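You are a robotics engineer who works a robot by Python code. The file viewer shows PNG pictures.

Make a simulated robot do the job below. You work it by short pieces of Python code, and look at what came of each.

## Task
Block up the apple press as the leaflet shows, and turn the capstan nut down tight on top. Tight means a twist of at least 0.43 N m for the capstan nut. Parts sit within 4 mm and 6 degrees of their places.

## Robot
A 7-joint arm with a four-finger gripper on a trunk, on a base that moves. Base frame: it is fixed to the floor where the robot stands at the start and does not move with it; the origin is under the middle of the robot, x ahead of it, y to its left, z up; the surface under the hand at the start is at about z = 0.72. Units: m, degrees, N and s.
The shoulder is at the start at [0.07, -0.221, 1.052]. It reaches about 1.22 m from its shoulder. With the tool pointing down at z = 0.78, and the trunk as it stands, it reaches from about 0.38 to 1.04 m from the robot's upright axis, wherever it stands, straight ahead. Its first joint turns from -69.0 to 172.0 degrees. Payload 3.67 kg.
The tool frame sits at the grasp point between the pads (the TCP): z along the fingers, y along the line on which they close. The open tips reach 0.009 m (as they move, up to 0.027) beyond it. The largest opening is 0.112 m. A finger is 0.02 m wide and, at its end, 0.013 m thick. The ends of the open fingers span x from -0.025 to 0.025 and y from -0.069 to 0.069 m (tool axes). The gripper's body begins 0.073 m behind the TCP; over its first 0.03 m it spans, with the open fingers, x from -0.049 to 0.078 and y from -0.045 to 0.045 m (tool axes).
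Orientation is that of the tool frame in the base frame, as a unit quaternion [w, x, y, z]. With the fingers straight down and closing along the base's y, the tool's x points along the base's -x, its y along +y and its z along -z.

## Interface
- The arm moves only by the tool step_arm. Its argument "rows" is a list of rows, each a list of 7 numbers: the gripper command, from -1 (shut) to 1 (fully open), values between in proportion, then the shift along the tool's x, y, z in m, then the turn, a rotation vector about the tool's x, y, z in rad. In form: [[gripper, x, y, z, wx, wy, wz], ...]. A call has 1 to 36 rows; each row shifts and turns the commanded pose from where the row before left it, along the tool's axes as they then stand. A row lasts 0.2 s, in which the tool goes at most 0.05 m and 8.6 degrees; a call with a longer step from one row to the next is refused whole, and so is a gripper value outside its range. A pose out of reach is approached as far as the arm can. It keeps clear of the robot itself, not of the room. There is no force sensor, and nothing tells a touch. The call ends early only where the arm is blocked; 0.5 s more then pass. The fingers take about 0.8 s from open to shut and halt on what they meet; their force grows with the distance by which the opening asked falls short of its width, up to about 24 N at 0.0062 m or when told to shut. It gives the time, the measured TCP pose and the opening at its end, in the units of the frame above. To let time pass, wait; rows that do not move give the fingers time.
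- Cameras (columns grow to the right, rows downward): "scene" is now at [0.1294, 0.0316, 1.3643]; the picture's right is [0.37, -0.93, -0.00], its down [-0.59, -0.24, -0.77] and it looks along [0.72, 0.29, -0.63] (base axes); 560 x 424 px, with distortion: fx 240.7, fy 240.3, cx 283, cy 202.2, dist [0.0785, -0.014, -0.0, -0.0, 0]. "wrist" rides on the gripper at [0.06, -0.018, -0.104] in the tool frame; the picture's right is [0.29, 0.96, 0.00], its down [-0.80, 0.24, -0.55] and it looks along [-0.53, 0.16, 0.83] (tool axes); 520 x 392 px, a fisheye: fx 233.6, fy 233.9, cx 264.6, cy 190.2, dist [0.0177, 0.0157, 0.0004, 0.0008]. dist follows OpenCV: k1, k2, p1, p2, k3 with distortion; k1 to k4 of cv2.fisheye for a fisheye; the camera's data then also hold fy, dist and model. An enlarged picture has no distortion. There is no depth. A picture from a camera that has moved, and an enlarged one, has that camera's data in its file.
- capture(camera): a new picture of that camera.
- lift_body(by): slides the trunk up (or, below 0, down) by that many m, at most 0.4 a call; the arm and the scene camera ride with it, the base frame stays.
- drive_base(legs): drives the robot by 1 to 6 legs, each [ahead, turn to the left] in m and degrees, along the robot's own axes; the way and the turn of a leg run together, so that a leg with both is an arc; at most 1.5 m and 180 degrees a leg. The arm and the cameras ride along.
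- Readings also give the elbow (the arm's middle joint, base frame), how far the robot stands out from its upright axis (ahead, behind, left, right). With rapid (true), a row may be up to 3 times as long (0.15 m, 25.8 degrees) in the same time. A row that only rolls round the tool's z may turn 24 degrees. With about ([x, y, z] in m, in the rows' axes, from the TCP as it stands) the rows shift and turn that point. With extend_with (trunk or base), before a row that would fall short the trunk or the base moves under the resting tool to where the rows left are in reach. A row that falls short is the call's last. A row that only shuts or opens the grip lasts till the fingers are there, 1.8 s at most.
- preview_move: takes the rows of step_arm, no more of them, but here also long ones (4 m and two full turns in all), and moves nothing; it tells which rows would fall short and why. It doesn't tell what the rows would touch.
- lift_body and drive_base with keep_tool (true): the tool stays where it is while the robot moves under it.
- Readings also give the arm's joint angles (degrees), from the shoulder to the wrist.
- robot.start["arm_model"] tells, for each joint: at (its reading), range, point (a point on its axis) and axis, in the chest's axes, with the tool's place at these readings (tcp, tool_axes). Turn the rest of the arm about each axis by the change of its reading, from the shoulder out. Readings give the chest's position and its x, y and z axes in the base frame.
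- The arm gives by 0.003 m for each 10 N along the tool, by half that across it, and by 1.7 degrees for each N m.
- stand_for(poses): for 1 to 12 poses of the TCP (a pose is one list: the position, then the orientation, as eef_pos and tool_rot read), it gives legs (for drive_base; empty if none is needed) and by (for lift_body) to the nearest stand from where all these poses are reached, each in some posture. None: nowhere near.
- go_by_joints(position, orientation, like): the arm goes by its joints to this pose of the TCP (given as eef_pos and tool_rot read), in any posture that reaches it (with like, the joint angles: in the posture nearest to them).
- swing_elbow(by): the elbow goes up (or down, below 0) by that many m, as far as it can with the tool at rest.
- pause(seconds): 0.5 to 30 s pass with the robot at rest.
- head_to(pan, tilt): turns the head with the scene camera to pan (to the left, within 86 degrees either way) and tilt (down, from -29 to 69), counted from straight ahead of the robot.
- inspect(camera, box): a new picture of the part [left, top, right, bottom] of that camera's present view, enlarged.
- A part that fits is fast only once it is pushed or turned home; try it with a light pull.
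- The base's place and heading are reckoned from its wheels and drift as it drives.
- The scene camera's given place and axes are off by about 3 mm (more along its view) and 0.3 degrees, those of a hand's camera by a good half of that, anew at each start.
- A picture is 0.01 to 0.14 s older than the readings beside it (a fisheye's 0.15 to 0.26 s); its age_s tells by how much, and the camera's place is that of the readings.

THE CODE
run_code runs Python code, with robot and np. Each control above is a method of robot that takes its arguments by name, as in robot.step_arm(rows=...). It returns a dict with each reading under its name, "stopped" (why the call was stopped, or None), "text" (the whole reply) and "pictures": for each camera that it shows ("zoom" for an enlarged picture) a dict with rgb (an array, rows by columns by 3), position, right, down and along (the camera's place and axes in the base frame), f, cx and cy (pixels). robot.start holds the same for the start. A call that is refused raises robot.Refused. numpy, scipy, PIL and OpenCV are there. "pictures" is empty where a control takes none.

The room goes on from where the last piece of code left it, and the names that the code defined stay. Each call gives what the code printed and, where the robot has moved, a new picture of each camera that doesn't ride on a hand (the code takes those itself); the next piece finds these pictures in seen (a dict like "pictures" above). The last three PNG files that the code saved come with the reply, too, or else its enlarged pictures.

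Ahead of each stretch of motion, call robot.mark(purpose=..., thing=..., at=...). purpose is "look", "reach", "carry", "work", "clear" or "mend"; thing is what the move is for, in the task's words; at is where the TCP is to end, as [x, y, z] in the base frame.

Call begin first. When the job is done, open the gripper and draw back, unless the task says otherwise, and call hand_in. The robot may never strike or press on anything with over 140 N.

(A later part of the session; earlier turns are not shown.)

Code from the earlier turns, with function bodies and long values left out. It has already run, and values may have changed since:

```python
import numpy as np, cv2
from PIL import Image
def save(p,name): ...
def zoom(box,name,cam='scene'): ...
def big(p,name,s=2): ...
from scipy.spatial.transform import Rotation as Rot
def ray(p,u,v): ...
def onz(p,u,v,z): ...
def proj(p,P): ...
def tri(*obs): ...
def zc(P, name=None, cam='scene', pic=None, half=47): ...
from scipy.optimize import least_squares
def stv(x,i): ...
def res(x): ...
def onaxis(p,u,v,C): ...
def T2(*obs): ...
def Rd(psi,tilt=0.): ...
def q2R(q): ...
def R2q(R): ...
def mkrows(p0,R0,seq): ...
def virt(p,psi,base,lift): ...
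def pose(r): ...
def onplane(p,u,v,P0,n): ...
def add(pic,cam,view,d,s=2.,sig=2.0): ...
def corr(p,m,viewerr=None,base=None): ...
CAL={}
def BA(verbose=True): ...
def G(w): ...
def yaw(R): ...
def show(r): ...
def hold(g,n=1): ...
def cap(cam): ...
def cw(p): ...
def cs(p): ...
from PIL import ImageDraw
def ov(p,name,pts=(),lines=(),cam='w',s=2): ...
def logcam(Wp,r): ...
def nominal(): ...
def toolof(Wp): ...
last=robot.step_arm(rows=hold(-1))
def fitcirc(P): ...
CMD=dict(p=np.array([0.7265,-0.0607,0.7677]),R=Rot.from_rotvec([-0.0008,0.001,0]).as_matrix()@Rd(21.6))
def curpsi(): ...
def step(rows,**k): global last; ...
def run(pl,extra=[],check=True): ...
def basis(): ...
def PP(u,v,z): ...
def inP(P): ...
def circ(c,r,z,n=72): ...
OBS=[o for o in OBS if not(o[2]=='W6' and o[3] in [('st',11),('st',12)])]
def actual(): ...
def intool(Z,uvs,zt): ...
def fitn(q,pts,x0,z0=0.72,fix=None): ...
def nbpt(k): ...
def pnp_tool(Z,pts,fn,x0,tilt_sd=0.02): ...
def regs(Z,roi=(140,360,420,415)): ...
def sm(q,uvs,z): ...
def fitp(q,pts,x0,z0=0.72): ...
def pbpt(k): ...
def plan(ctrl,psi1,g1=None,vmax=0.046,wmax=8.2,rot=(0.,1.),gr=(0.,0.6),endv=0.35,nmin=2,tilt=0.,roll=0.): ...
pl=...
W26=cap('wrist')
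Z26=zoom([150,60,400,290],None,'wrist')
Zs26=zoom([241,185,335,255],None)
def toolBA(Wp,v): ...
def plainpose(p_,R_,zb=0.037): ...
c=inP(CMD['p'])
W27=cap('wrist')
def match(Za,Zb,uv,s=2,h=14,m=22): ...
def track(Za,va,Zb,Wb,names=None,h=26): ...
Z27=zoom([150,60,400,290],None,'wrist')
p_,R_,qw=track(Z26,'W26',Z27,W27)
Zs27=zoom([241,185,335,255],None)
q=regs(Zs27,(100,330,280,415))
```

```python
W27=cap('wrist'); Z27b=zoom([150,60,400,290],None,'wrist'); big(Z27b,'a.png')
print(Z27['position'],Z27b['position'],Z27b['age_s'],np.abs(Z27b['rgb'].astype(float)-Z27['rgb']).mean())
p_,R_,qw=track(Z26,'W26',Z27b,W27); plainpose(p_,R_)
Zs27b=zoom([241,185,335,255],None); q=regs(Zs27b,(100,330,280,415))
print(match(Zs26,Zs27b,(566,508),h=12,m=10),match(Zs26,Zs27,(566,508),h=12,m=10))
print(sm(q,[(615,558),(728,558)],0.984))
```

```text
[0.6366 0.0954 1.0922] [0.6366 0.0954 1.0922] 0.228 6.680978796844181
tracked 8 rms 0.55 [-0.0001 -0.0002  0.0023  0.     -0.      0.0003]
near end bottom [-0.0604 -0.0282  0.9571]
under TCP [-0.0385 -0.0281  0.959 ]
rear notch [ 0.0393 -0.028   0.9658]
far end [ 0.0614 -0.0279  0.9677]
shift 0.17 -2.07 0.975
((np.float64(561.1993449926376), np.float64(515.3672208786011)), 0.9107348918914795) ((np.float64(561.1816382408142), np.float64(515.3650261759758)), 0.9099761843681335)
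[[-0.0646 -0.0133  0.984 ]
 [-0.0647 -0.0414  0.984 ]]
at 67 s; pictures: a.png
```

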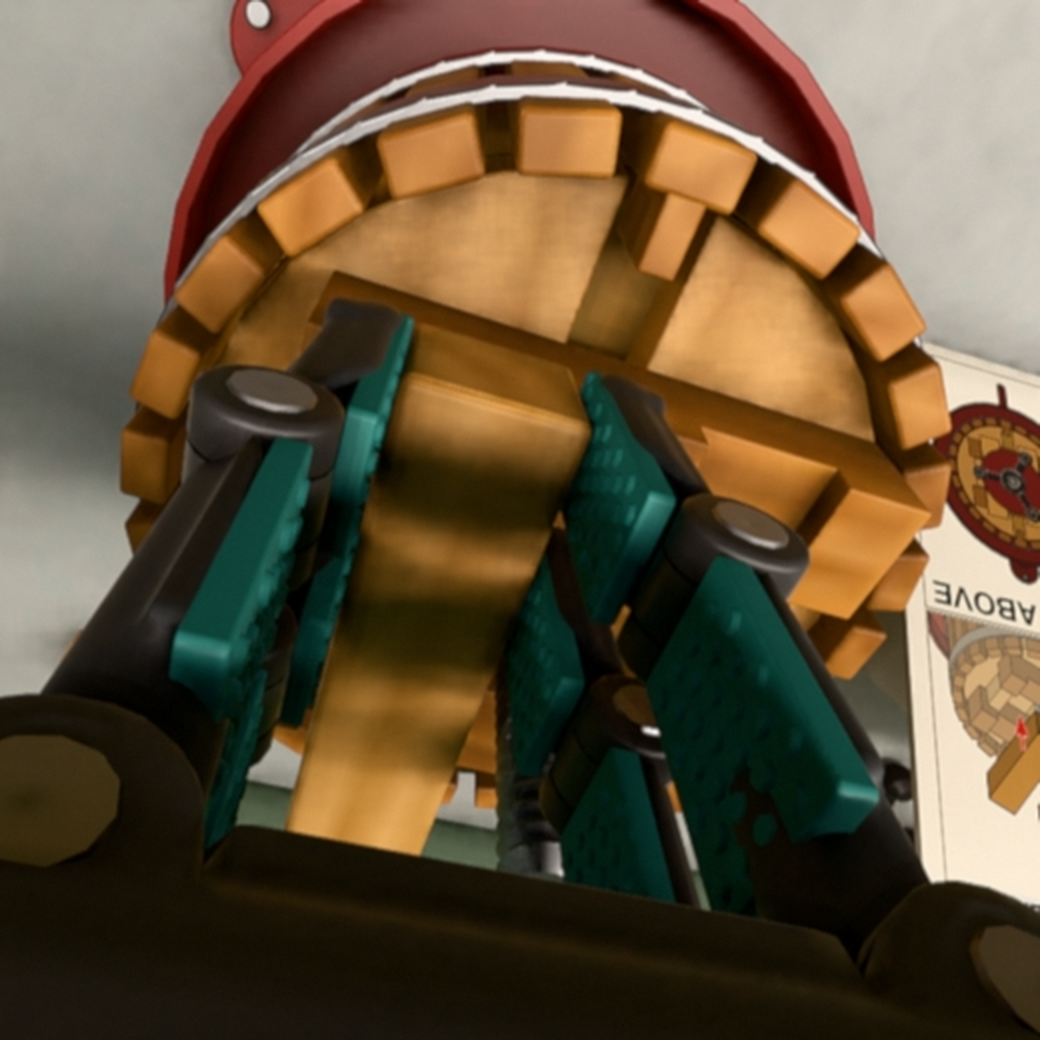

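```python
def settle(s=0.5):
    global last
    last=robot.pause(seconds=s); p,R=pose(last); print('t',last['time_s'],'in press frame',inP(p),'err mm',(p-CMD['p'])*1000,'gap',last['finger_gap'])
def look(ref=None):
    Wn=cap('wrist'); Zn=zoom([150,60,400,290],None,'wrist'); big(Zn,'a.png')
    Zs=zoom([241,185,335,255],None); big(Zs,'b.png'); return Wn,Zn,Zs
settle()
W28,Z28,Zs28=look(); p_,R_,qw=track(Z26,'W26',Z28,W28); plainpose(p_,R_); q=regs(Zs28,(100,330,280,415))
print(match(Zs26,Zs28,(566,508),h=12,m=10))
```

```text
t 67.4 in press frame [-0.0419 -0.0268  0.9931] err mm [ 0.3876 -1.2178  2.1   ] gap 0.03
tracked 8 rms 0.28 [ 0.0001  0.0001  0.0003  0.     -0.0001  0.0003]
near end bottom [-0.0601 -0.0278  0.9552]
under TCP [-0.0382 -0.0277  0.9571]
rear notch [ 0.0395 -0.0275  0.9638]
far end [ 0.0616 -0.0275  0.9658]
shift 0.33 -2.27 0.969
((np.float64(560.2735342383385), np.float64(515.4780710935593)), 0.9268354773521423)
at 67 s; pictures: scene, a.png, b.png
```

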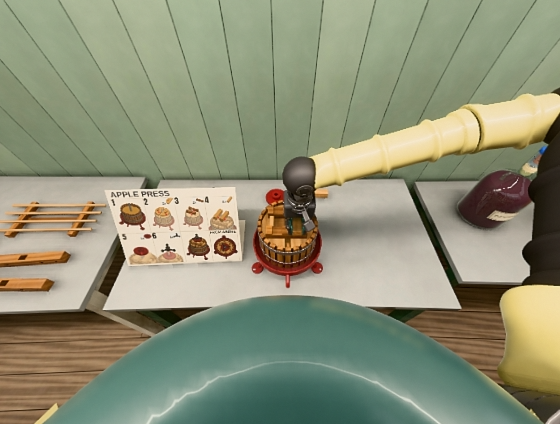

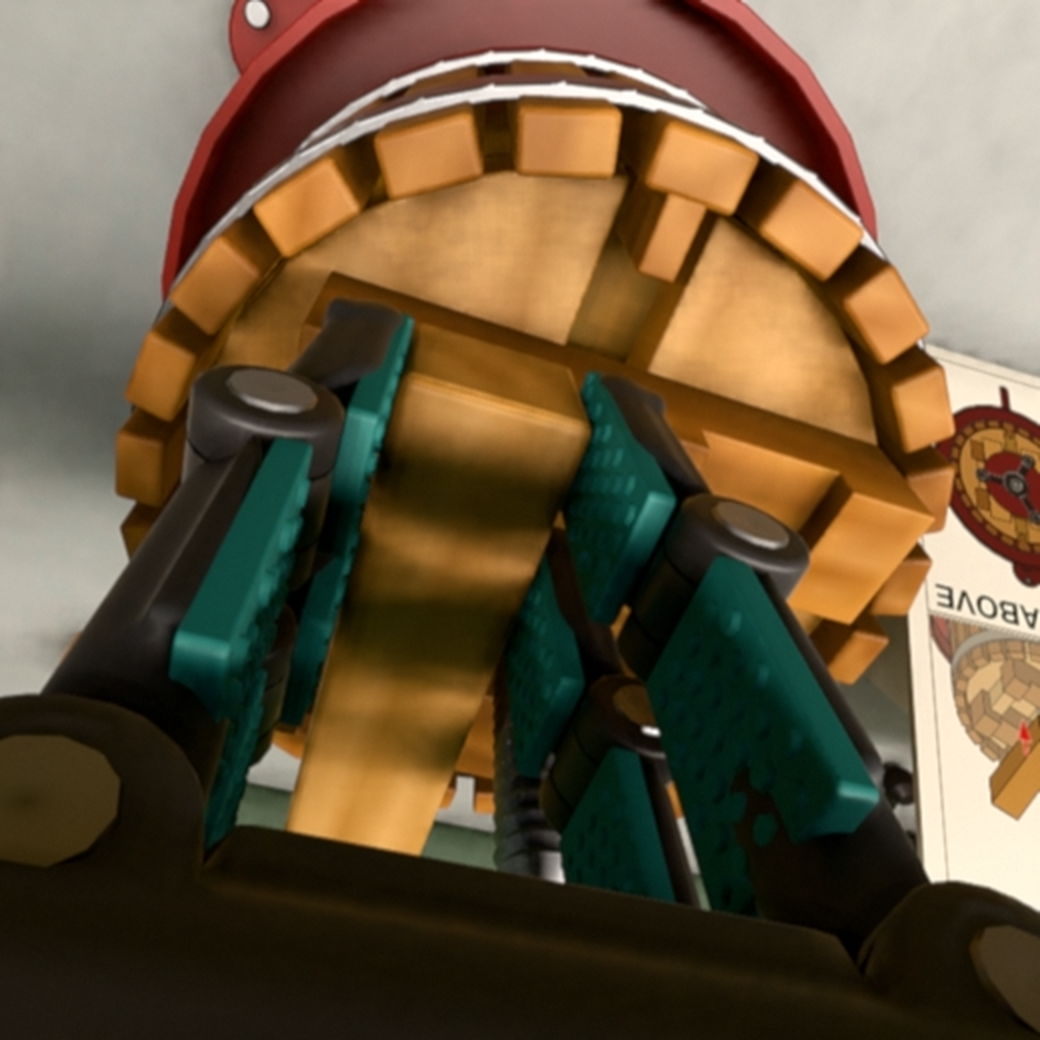

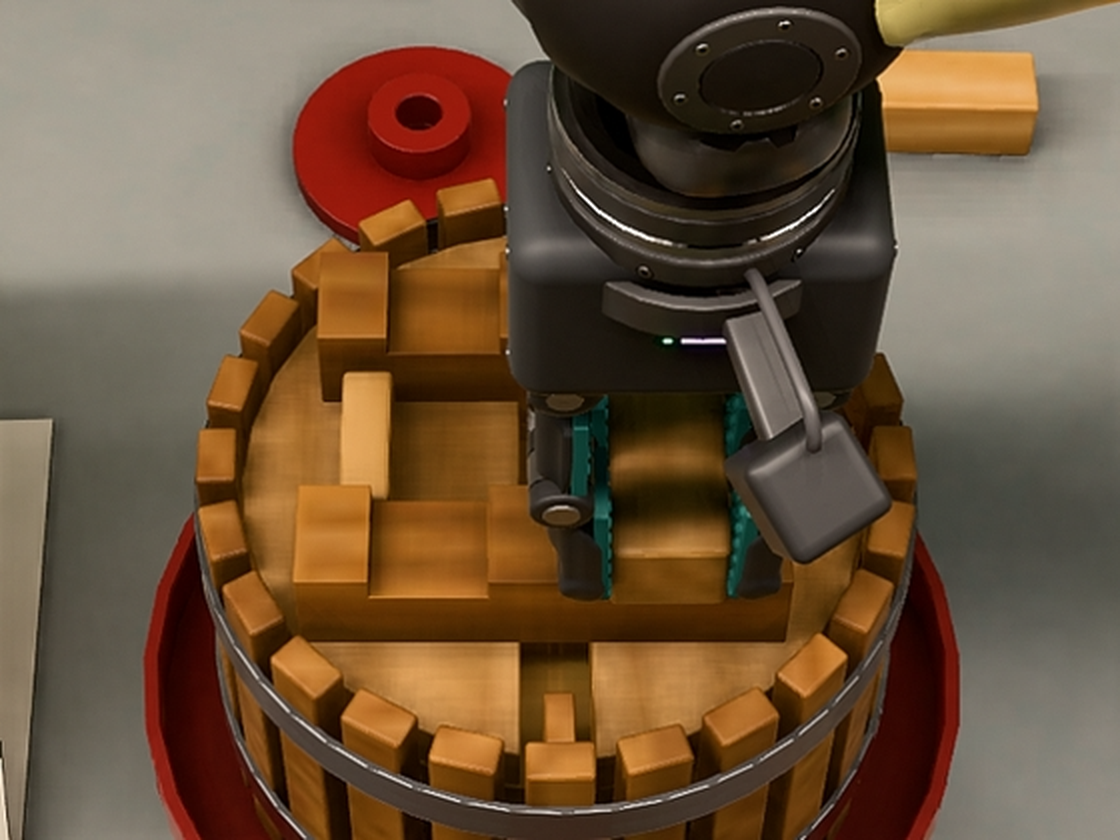

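```python
c=inP(CMD['p'])
run(plan([PP(c[0],c[1]+0.0014,c[2]-0.0003),PP(c[0],c[1]+0.0014,c[2]-0.001),PP(c[0],c[1]+0.0014,c[2]-0.0045)],16.4,vmax=0.0016,tilt=-5),extra=hold(-1,2))
W29,Z29,Zs29=look(); p_,R_,qw=track(Z26,'W26',Z29,W29); plainpose(p_,R_); q=regs(Zs29,(100,330,280,415))
print(match(Zs26,Zs29,(566,508),h=12,m=10),match(Zs26,Zs29,(330,560),h=25,m=10))
```

```text
t 68.9 p [0.6969 0.1346 0.9868] psi 16.46 z-axis [ 0.0853  0.0244 -0.9961] gap 0.03 q [96.7, 35.6, 69.9, 131.6, -102.0, -74.8, 96.8] elbow [0.8165, -0.3107, 1.3435] chest z 1.3014 stopped None
   err mm [ 1.0809 -1.1614  0.3   ] deg [-0.0142 -0.0968  0.053 ]
tracked 8 rms 0.64 [-0.0007  0.0006  0.001   0.0003  0.0001 -0.0008]
near end bottom [-0.0598 -0.0261  0.9485]
under TCP [-0.0379 -0.026   0.9504]
rear notch [ 0.0398 -0.0256  0.9574]
far end [ 0.0619 -0.0255  0.9593]
shift 0.36 -0.08 0.968
((np.float64(570.3348807394505), np.float64(493.6918232142925)), 0.27248698472976685) ((np.float64(329.9399839453399), np.float64(566.2319426238537)), 0.9950152635574341)
at 69 s; pictures: scene, a.png, b.png
```

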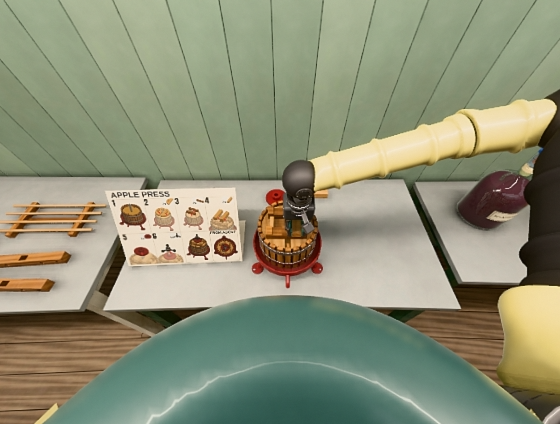

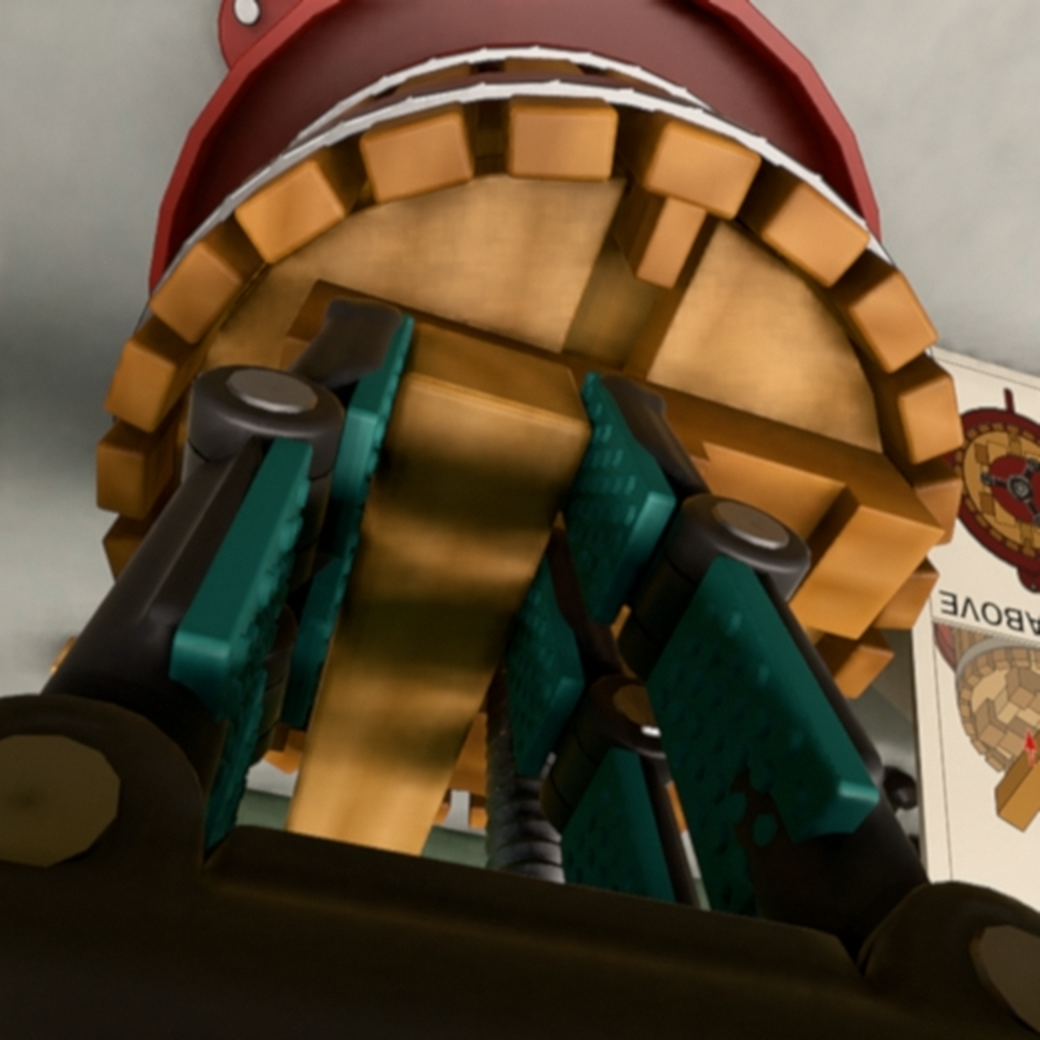

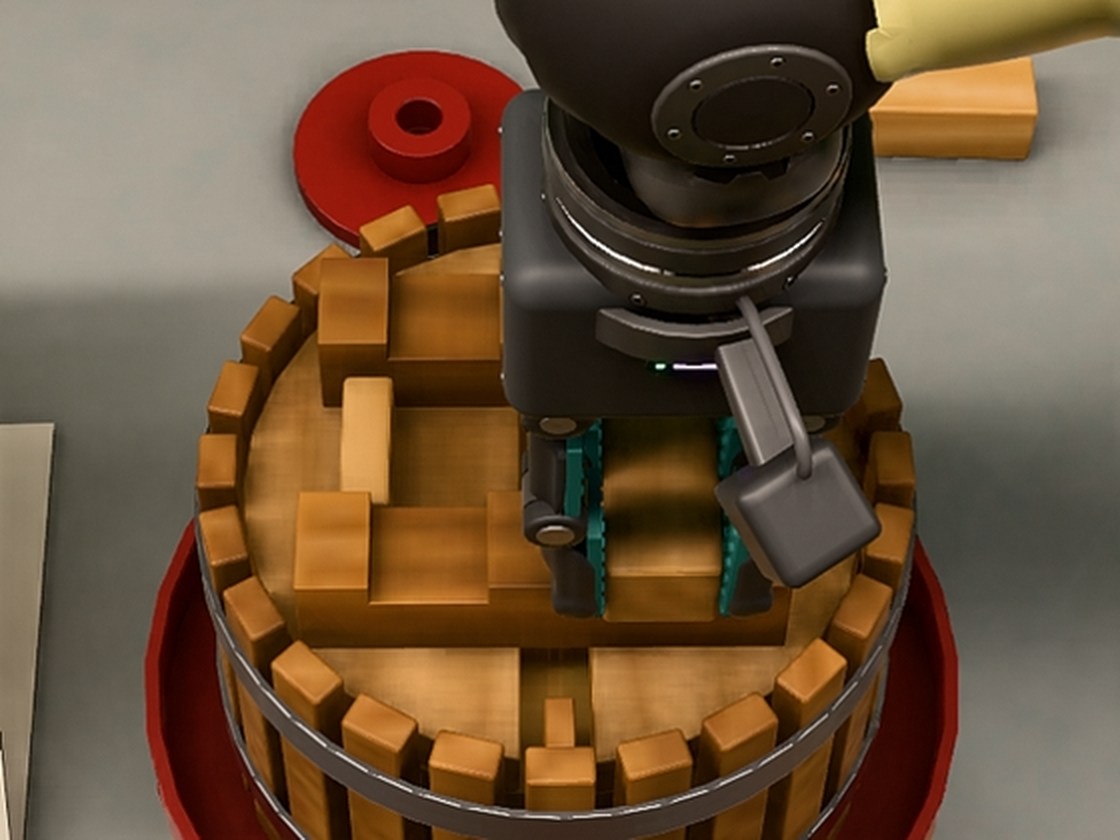

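```python
robot.mark(purpose='mend',thing='front notched block',at=list(CMD['p']-0.004*basis()[2]))
c=inP(CMD['p'])
run(plan([PP(c[0]-0.0005,c[1]-0.0038,c[2])],16.4,vmax=0.0016,tilt=-5),extra=hold(-1,2))
W30,Z30,Zs30=look(); p_,R_,qw=track(Z26,'W26',Z30,W30); plainpose(p_,R_); q=regs(Zs30,(100,330,280,415))
m_=match(Zs26,Zs30,(369,583),h=25,m=12); print(m_,sm(q,[m_[0]],0.9535))
```

```text
t 70.0 p [0.6977 0.131  0.9871] psi 16.46 z-axis [ 0.0853  0.0244 -0.9961] gap 0.03 q [96.8, 36.0, 69.7, 131.9, -102.1, -74.7, 96.6] elbow [0.8171, -0.3134, 1.3406] chest z 1.3014 stopped None
   err mm [ 1.2934 -0.9739  0.6   ] deg [-0.0142 -0.0968  0.053 ]
tracked 7 rms 0.30 [-0.0005 -0.0002  0.0003 -0.      0.      0.0003]
near end bottom [-0.0602 -0.0291  0.9478]
under TCP [-0.0383 -0.0291  0.9498]
rear notch [ 0.0394 -0.0288  0.9566]
far end [ 0.0615 -0.0288  0.9586]
shift 0.49 -0.09 0.959
((np.float64(379.10648449510336), np.float64(591.187174230814)), 0.9911598563194275) [[-0.0546  0.0468  0.9535]]
at 70 s; pictures: scene, a.png, b.png
```

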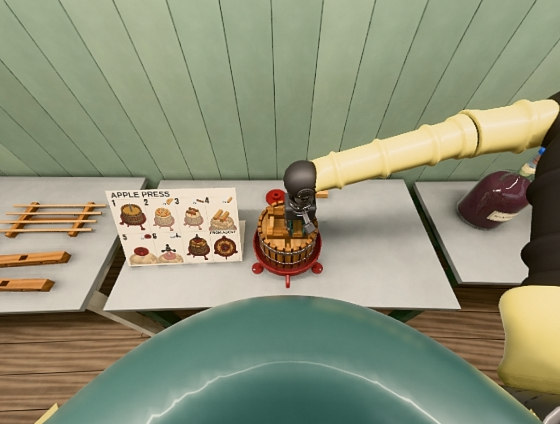

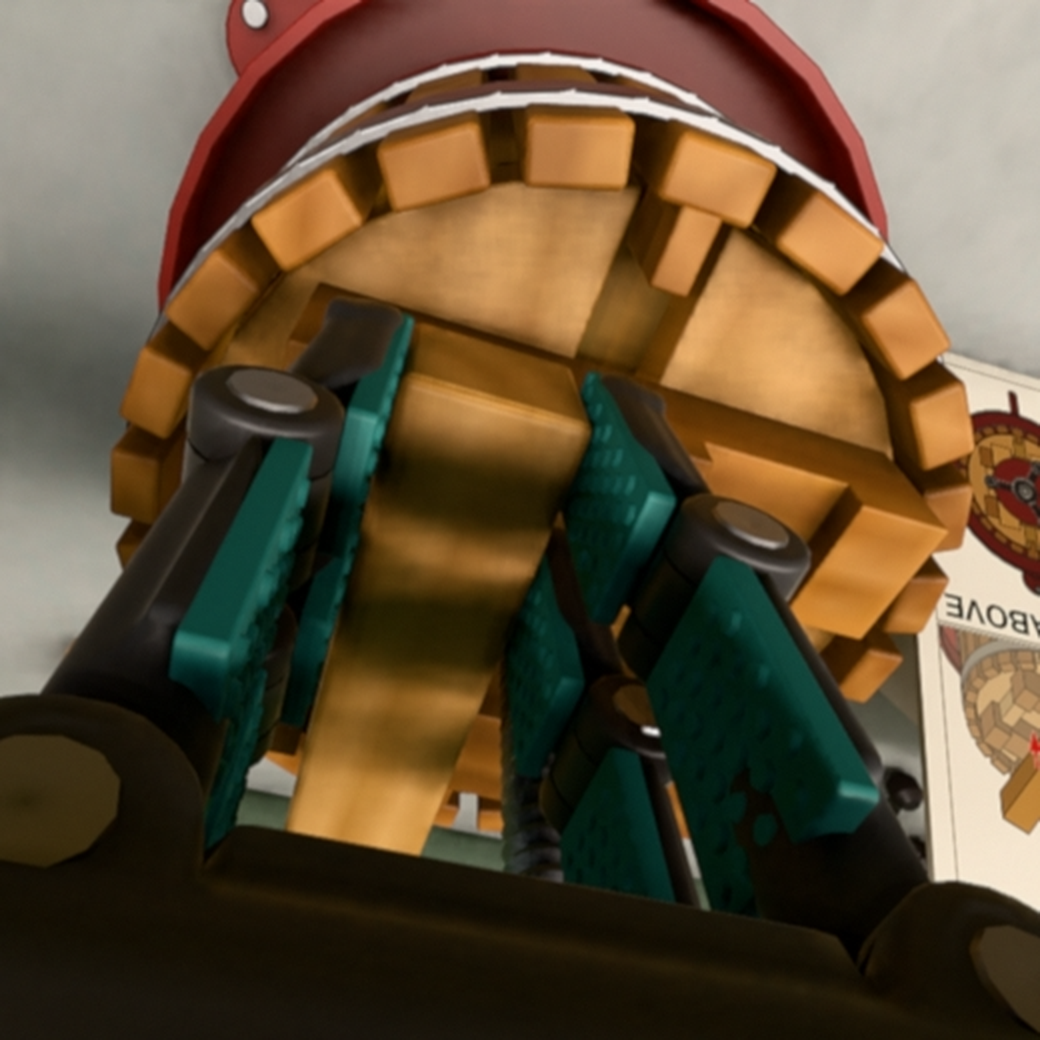

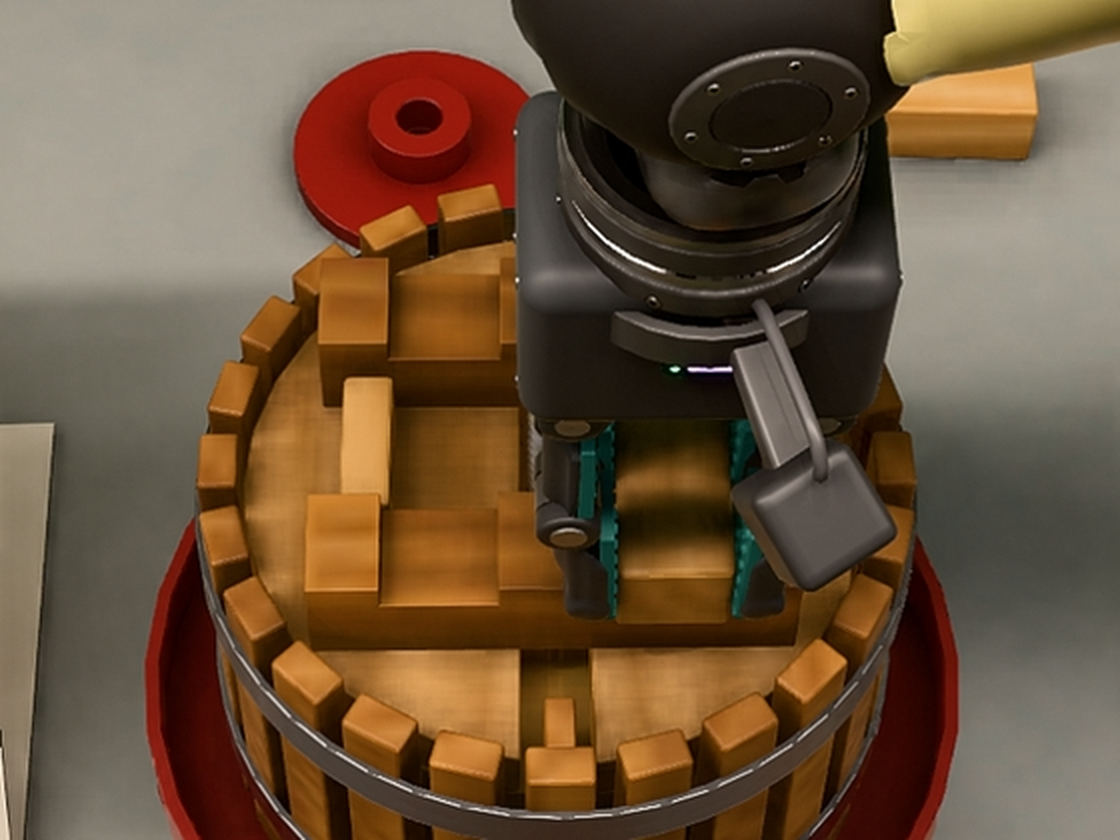

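```python
robot.mark(purpose='carry',thing='first plain block',at=list(PP(-0.039,-0.029,0.983)))
c=inP(CMD['p'])
pl=plan([PP(c[0]+0.0028,c[1]+0.0001,c[2]-0.0042)],16.4,vmax=0.0012,tilt=0)
run(pl,extra=hold(-1,2))
W31,Z31,Zs31=look(); p_,R_,qw=track(Z26,'W26',Z31,W31); plainpose(p_,R_); q=regs(Zs31,(100,330,280,415))
```

```text
t 71.7 p [0.6994 0.1323 0.9861] psi 16.21 z-axis [ 0.0054  0.0048 -1.    ] gap 0.03 q [96.6, 36.1, 70.2, 129.4, -96.5, -74.2, 92.9] elbow [0.8148, -0.316, 1.3375] chest z 1.3015 stopped None
   err mm [ 0.3342 -0.5564  3.8   ] deg [ 0.2759 -0.3076 -0.1884]
tracked 6 rms 0.59 [-0.0002 -0.0009 -0.0006 -0.0002  0.     -0.0002]
near end bottom [-0.0611 -0.0291  0.949 ]
under TCP [-0.0391 -0.0291  0.9492]
rear notch [ 0.0389 -0.0291  0.9499]
far end [ 0.0611 -0.0291  0.95  ]
shift 0.88 -0.03 0.968
at 72 s; pictures: scene, a.png, b.png
```

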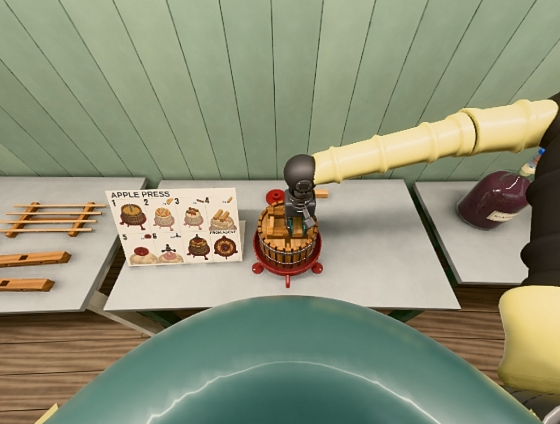

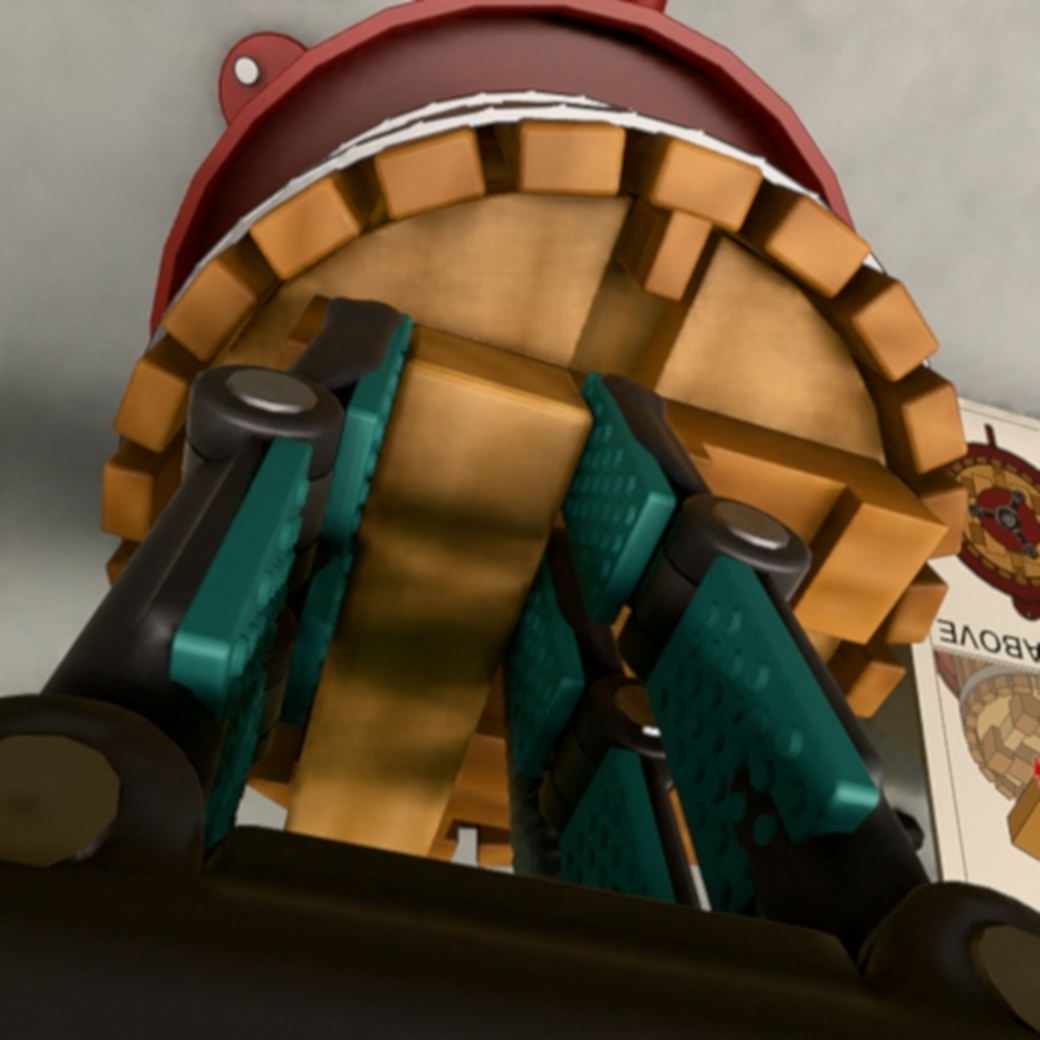

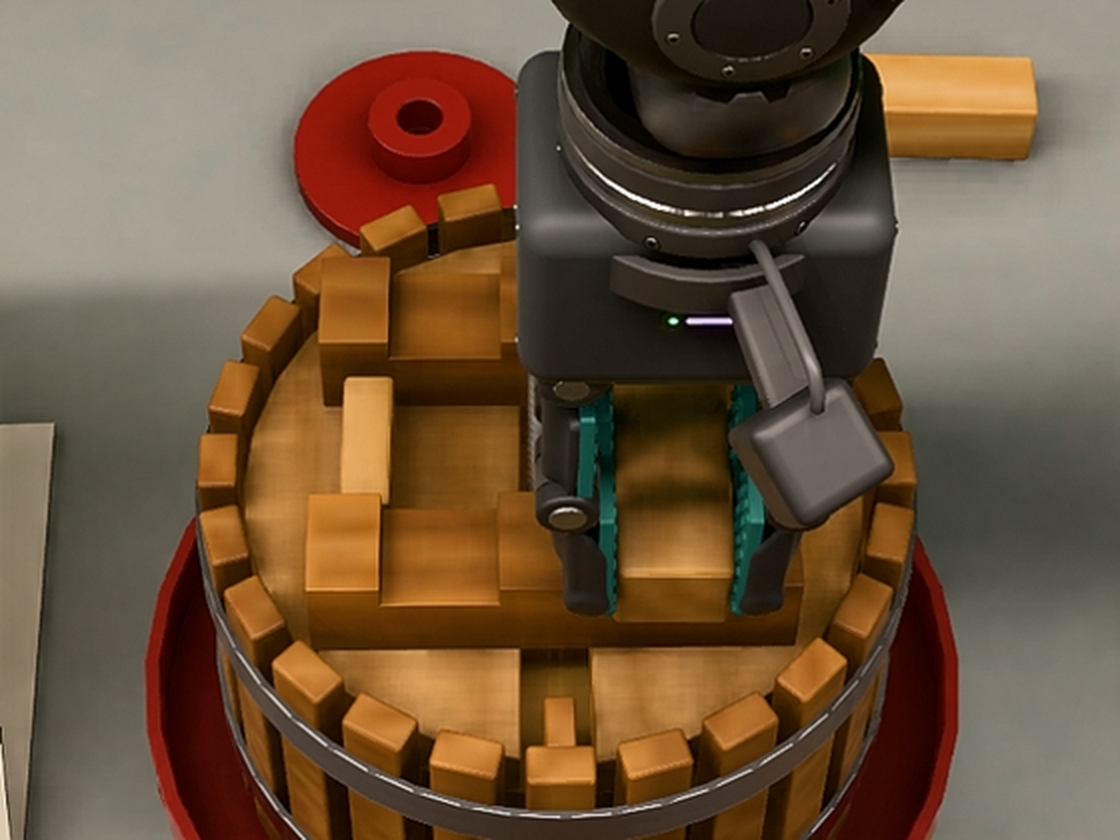

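```python
Za=zoom([195,205,285,275],None,'wrist'); 
qa=corr(Za,CAL['mw']); 
p_,R_,qw=track(Z26,'W26',Z31,W31)
dpos=qw['position']-cw(Z31)['position']
qa=dict(qw); qa.update(f=Za['f'],cx=Za['cx'],cy=Za['cy'],rgb=Za['rgb'])
def ovq(q,name,lines=(),s=2,gain=1.):
    im=Image.fromarray(np.clip(q['rgb']*gain,0,255).astype(np.uint8)).resize((q['rgb'].shape[1]*s,q['rgb'].shape[0]*s),Image.LANCZOS); d=ImageDraw.Draw(im)
    for Ln in lines: d.line([tuple(a) for a in proj(q,np.array(Ln))*s],fill=(0,0,255),width=1)
    im.save(name)
def rect(u0,u1,v0,v1,z): return [PP(u0,v0,z),PP(u1,v0,z),PP(u1,v1,z),PP(u0,v1,z),PP(u0,v0,z)]
ovq(qa,'a.png',[rect(0.0245,0.054,-0.0133,0.0155,0.9535),rect(0.0245,0.054,-0.0447,-0.064,0.9535)],gain=1.4)
ovq(qa,'c.png',gain=1.4)
for Z,uv in [(Z30,[(287,830),(420,854),(400,377),(591,427)]),(Z31,[(287,830),(429,856),(400,361),(592,416)])]: print(intool(Z,uv,0.0085))
```

```text
tracked 6 rms 0.59 [-0.0002 -0.0009 -0.0006 -0.0002  0.     -0.0002]
[[-0.0801 -0.0142  0.0085]
 [-0.0796  0.0147  0.0085]
 [ 0.0211 -0.015   0.0085]
 [ 0.022   0.014   0.0085]]
[[-0.0801 -0.0142  0.0085]
 [-0.0797  0.0168  0.0085]
 [ 0.0233 -0.0155  0.0085]
 [ 0.0236  0.0135  0.0085]]
at 72 s; pictures: a.png, c.png
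```

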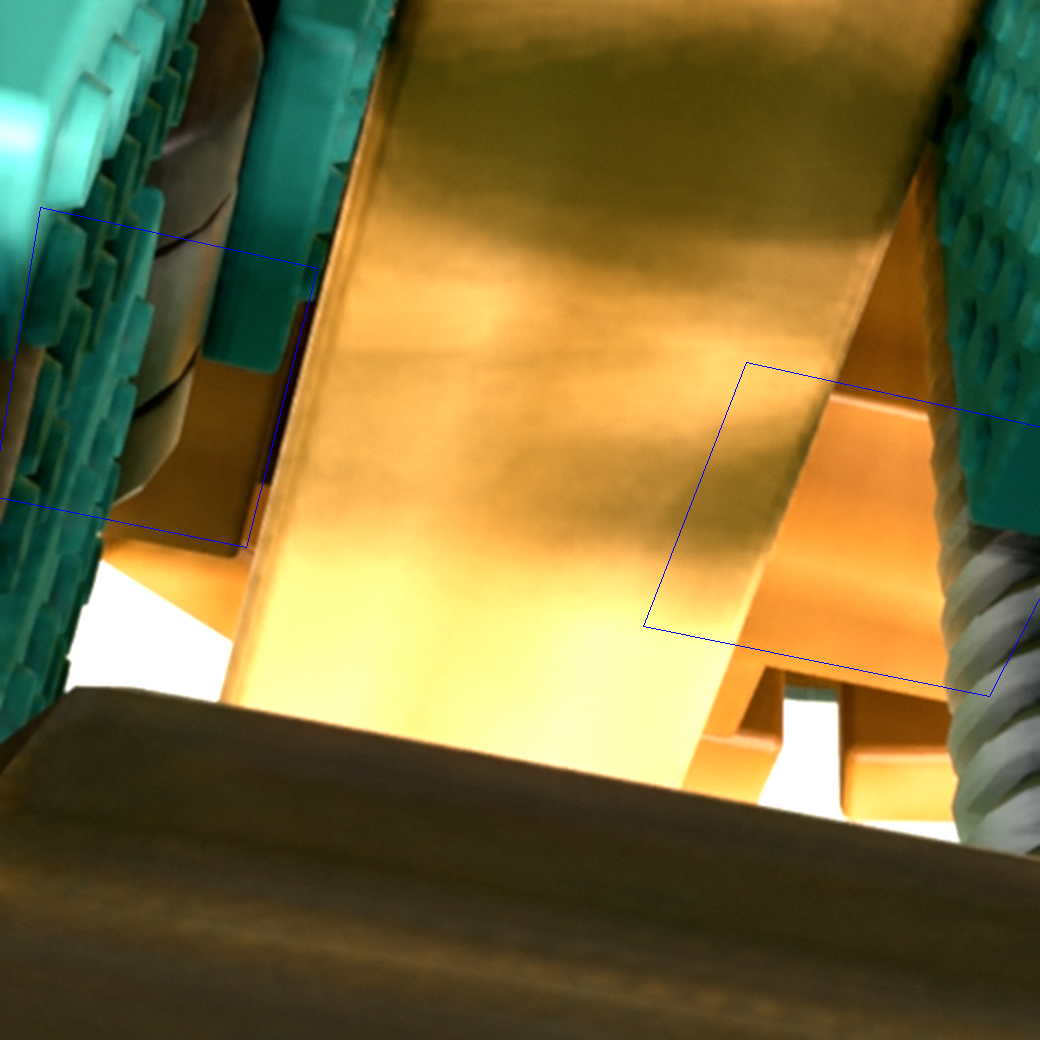

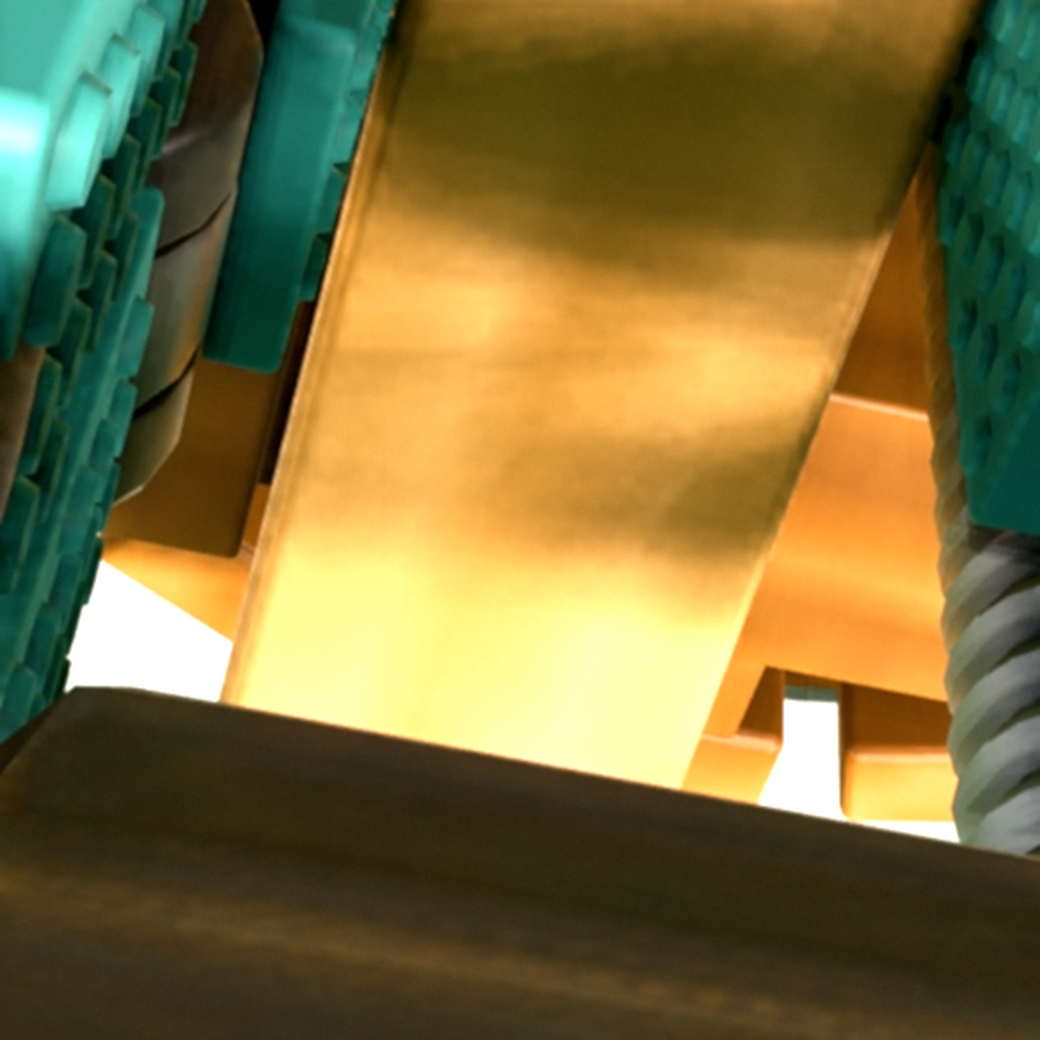

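```python
print('tooth edge',sm(qa,[(238,557),(262,450),(297,305)],0.9535))
print('block bottom edge',sm(qa,[(252,555),(277,450),(309,305)],0.9545))
print('block top edges',sm(qa,[(232,700),(300,400),(684,785),(830,395)],0.984))
print('hump',sm(qa,[(835,395),(925,415),(768,667),(940,699)],0.9535),inP(qa['position']))
im=cv2.cvtColor(Za['rgb'],cv2.COLOR_RGB2BGR)[140:320,90:200]; Image.fromarray(np.clip(Za['rgb'][140:320,90:200]*1.6,0,255).astype(np.uint8)).resize((660,1080),Image.BICUBIC).save('c.png')
```

```text
tooth edge [[ 0.0553 -0.0451  0.9535]
 [ 0.0433 -0.0453  0.9535]
 [ 0.0283 -0.0454  0.9535]]
block bottom edge [[ 0.0536 -0.0442  0.9545]
 [ 0.0419 -0.0443  0.9545]
 [ 0.0271 -0.0446  0.9545]]
block top edges [[ 0.0332 -0.0435  0.984 ]
 [ 0.0065 -0.0441  0.984 ]
 [ 0.0331 -0.0144  0.984 ]
 [-0.0025 -0.0155  0.984 ]]
hump [[ 0.0257 -0.0062  0.9535]
 [ 0.0258  0.0007  0.9535]
 [ 0.0557 -0.0026  0.9535]
 [ 0.0554  0.0118  0.9535]] [-0.099  -0.0459  1.088 ]
at 72 s; pictures: c.png
```

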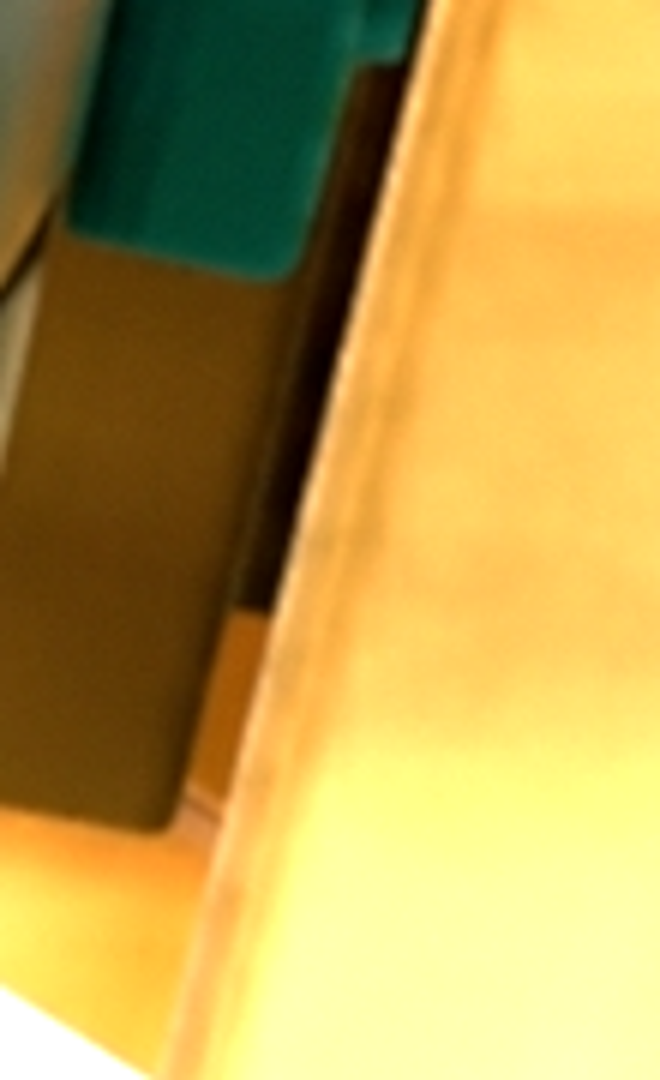

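```python
robot.mark(purpose='mend',thing='first plain block',at=list(PP(-0.039,-0.0293,0.983)))
c=inP(CMD['p'])
run(plan([PP(c[0],c[1]-0.0001,c[2]+0.003)],16.05,vmax=0.002),extra=hold(-1,2))
def rearlook(name='c.png'):
    Z=zoom([195,205,285,275],None,'wrist')
    Image.fromarray(np.clip(Z['rgb'][140:320,90:200]*1.6,0,255).astype(np.uint8)).resize((660,1080),Image.BICUBIC).save(name); return Z
W32,Z32,Zs32=look(); p_,R_,qw=track(Z26,'W26',Z32,W32); plainpose(p_,R_); Za2=rearlook()
```

```text
t 72.8 p [0.6997 0.1323 0.9864] psi 16.21 z-axis [-0.002  -0.0003 -1.    ] gap 0.03 q [96.7, 36.0, 70.2, 129.1, -95.8, -74.2, 92.6] elbow [0.8145, -0.3167, 1.3415] chest z 1.3014 stopped None
   err mm [ 0.6061 -0.4604  1.1   ] deg [-0.016   0.1135  0.1616]
tracked 6 rms 0.96 [ 0.0003 -0.0007  0.0021 -0.0002 -0.0001  0.0001]
near end bottom [-0.0613 -0.0298  0.9498]
under TCP [-0.0393 -0.0299  0.9498]
rear notch [ 0.0387 -0.0301  0.9499]
far end [ 0.0609 -0.0301  0.9499]
at 73 s; pictures: scene, a.png, b.png, c.png
```

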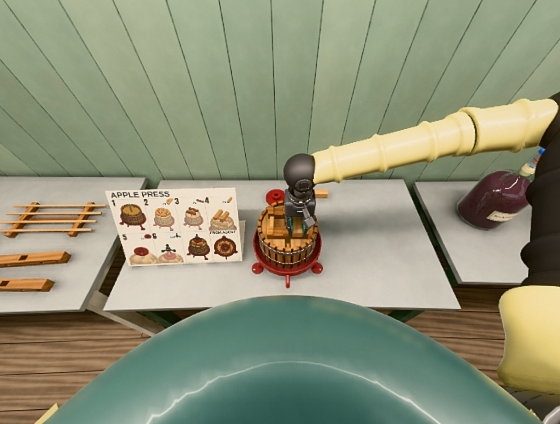

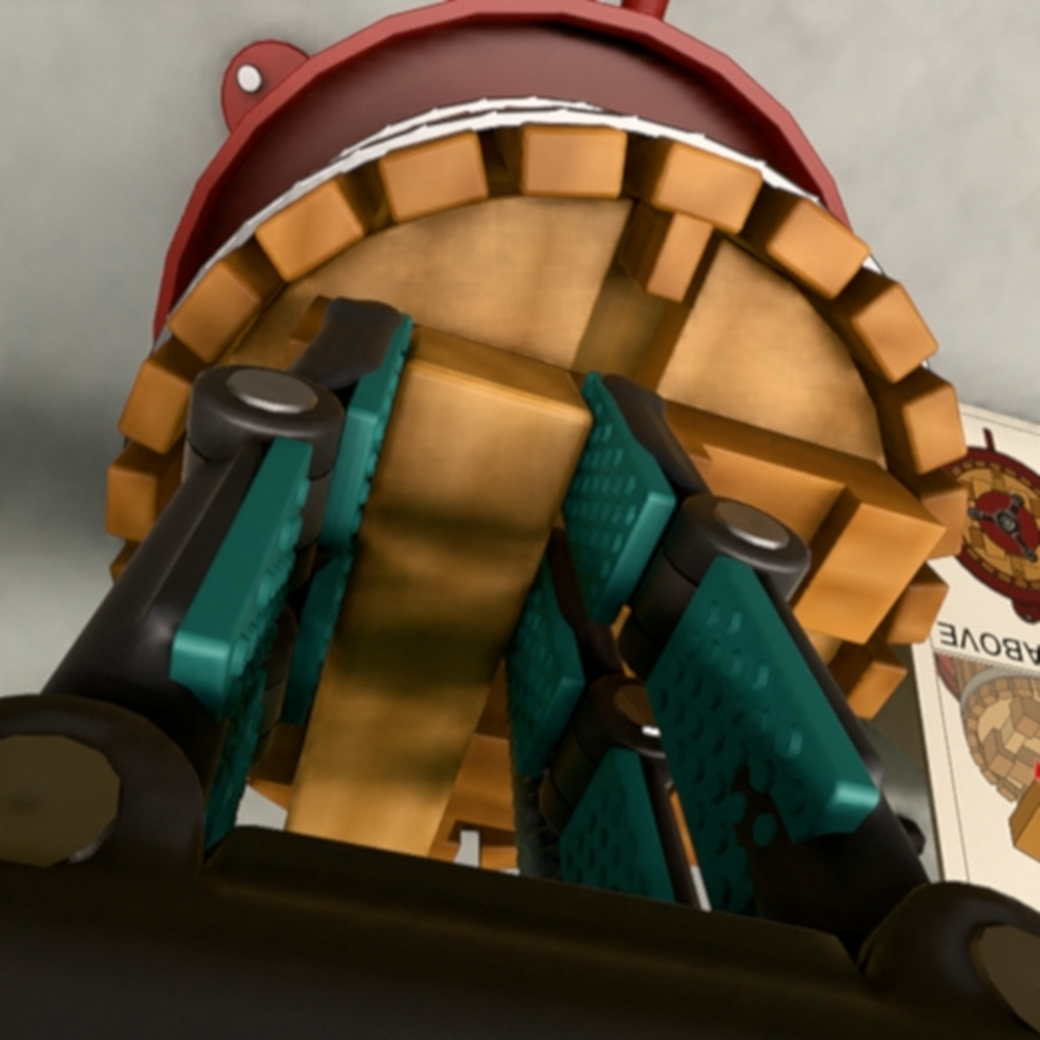

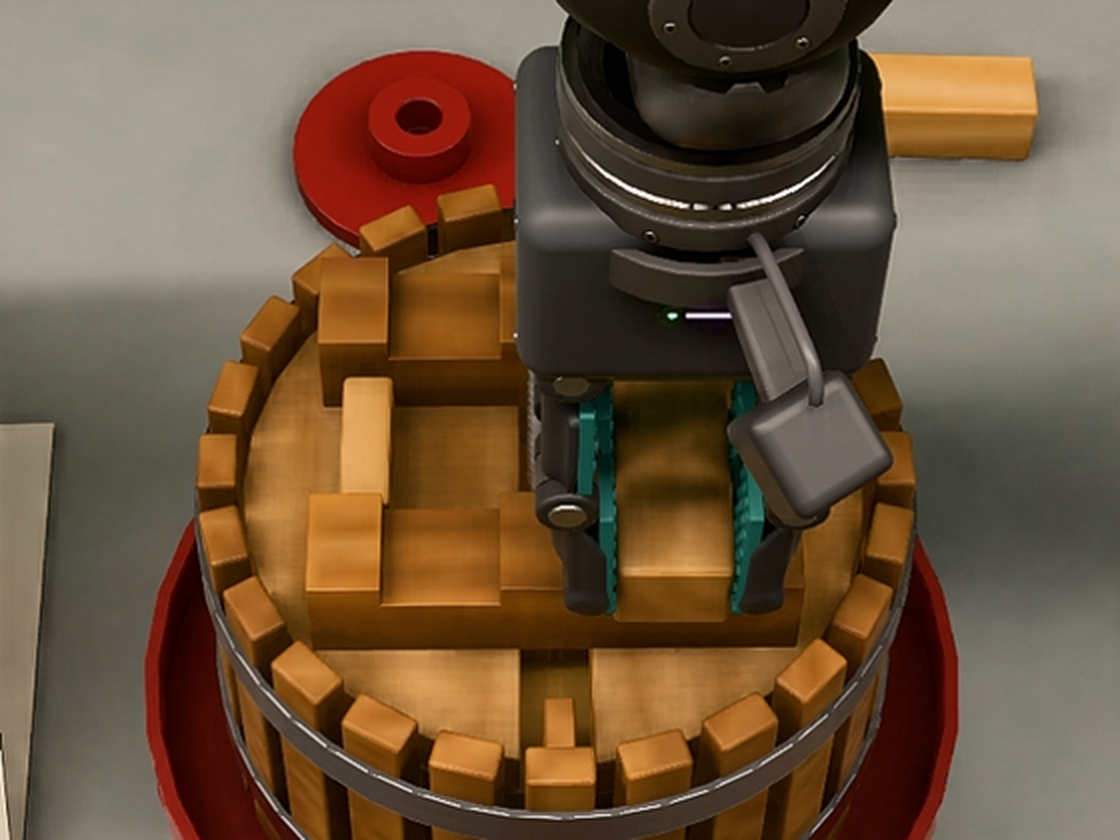

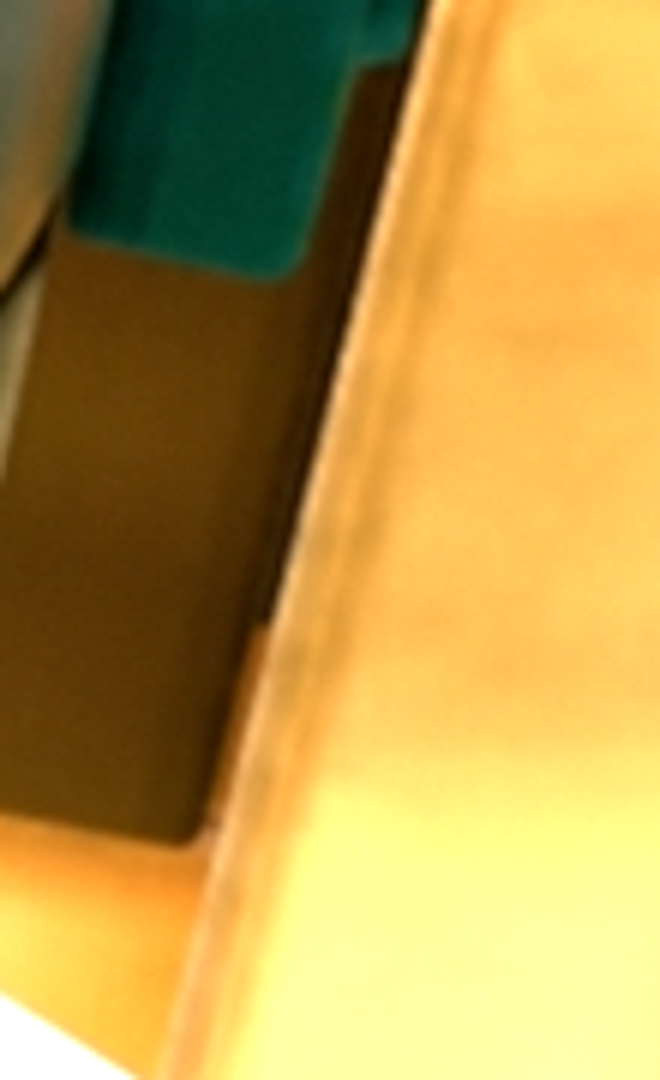

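```python
c=inP(CMD['p'])
run(plan([PP(c[0]+0.0003,c[1],c[2]-0.0035)],16.05,vmax=0.0012,tilt=1.8),extra=hold(-1,2))
W33,Z33,Zs33=look(); p_,R_,qw=track(Z26,'W26',Z33,W33); plainpose(p_,R_); Za3=rearlook()
```

```text
t 74.3 p [0.7021 0.133  0.9841] psi 15.76 z-axis [-0.0289 -0.0101 -0.9995] gap 0.03 q [96.0, 35.9, 70.8, 128.1, -94.2, -74.8, 91.8] elbow [0.8156, -0.3158, 1.3352] chest z 1.3019 stopped None
   err mm [2.7182 0.1553 2.3   ] deg [-0.0874 -0.0762 -0.2908]
tracked 4 rms 0.67 [-0.0002 -0.0005  0.0005 -0.0001 -0.      0.0002]
near end bottom [-0.0612 -0.029   0.9497]
under TCP [-0.0392 -0.0292  0.949 ]
rear notch [ 0.0388 -0.03    0.9468]
far end [ 0.061  -0.0302  0.9462]
at 74 s; pictures: scene, a.png, b.png, c.png
```

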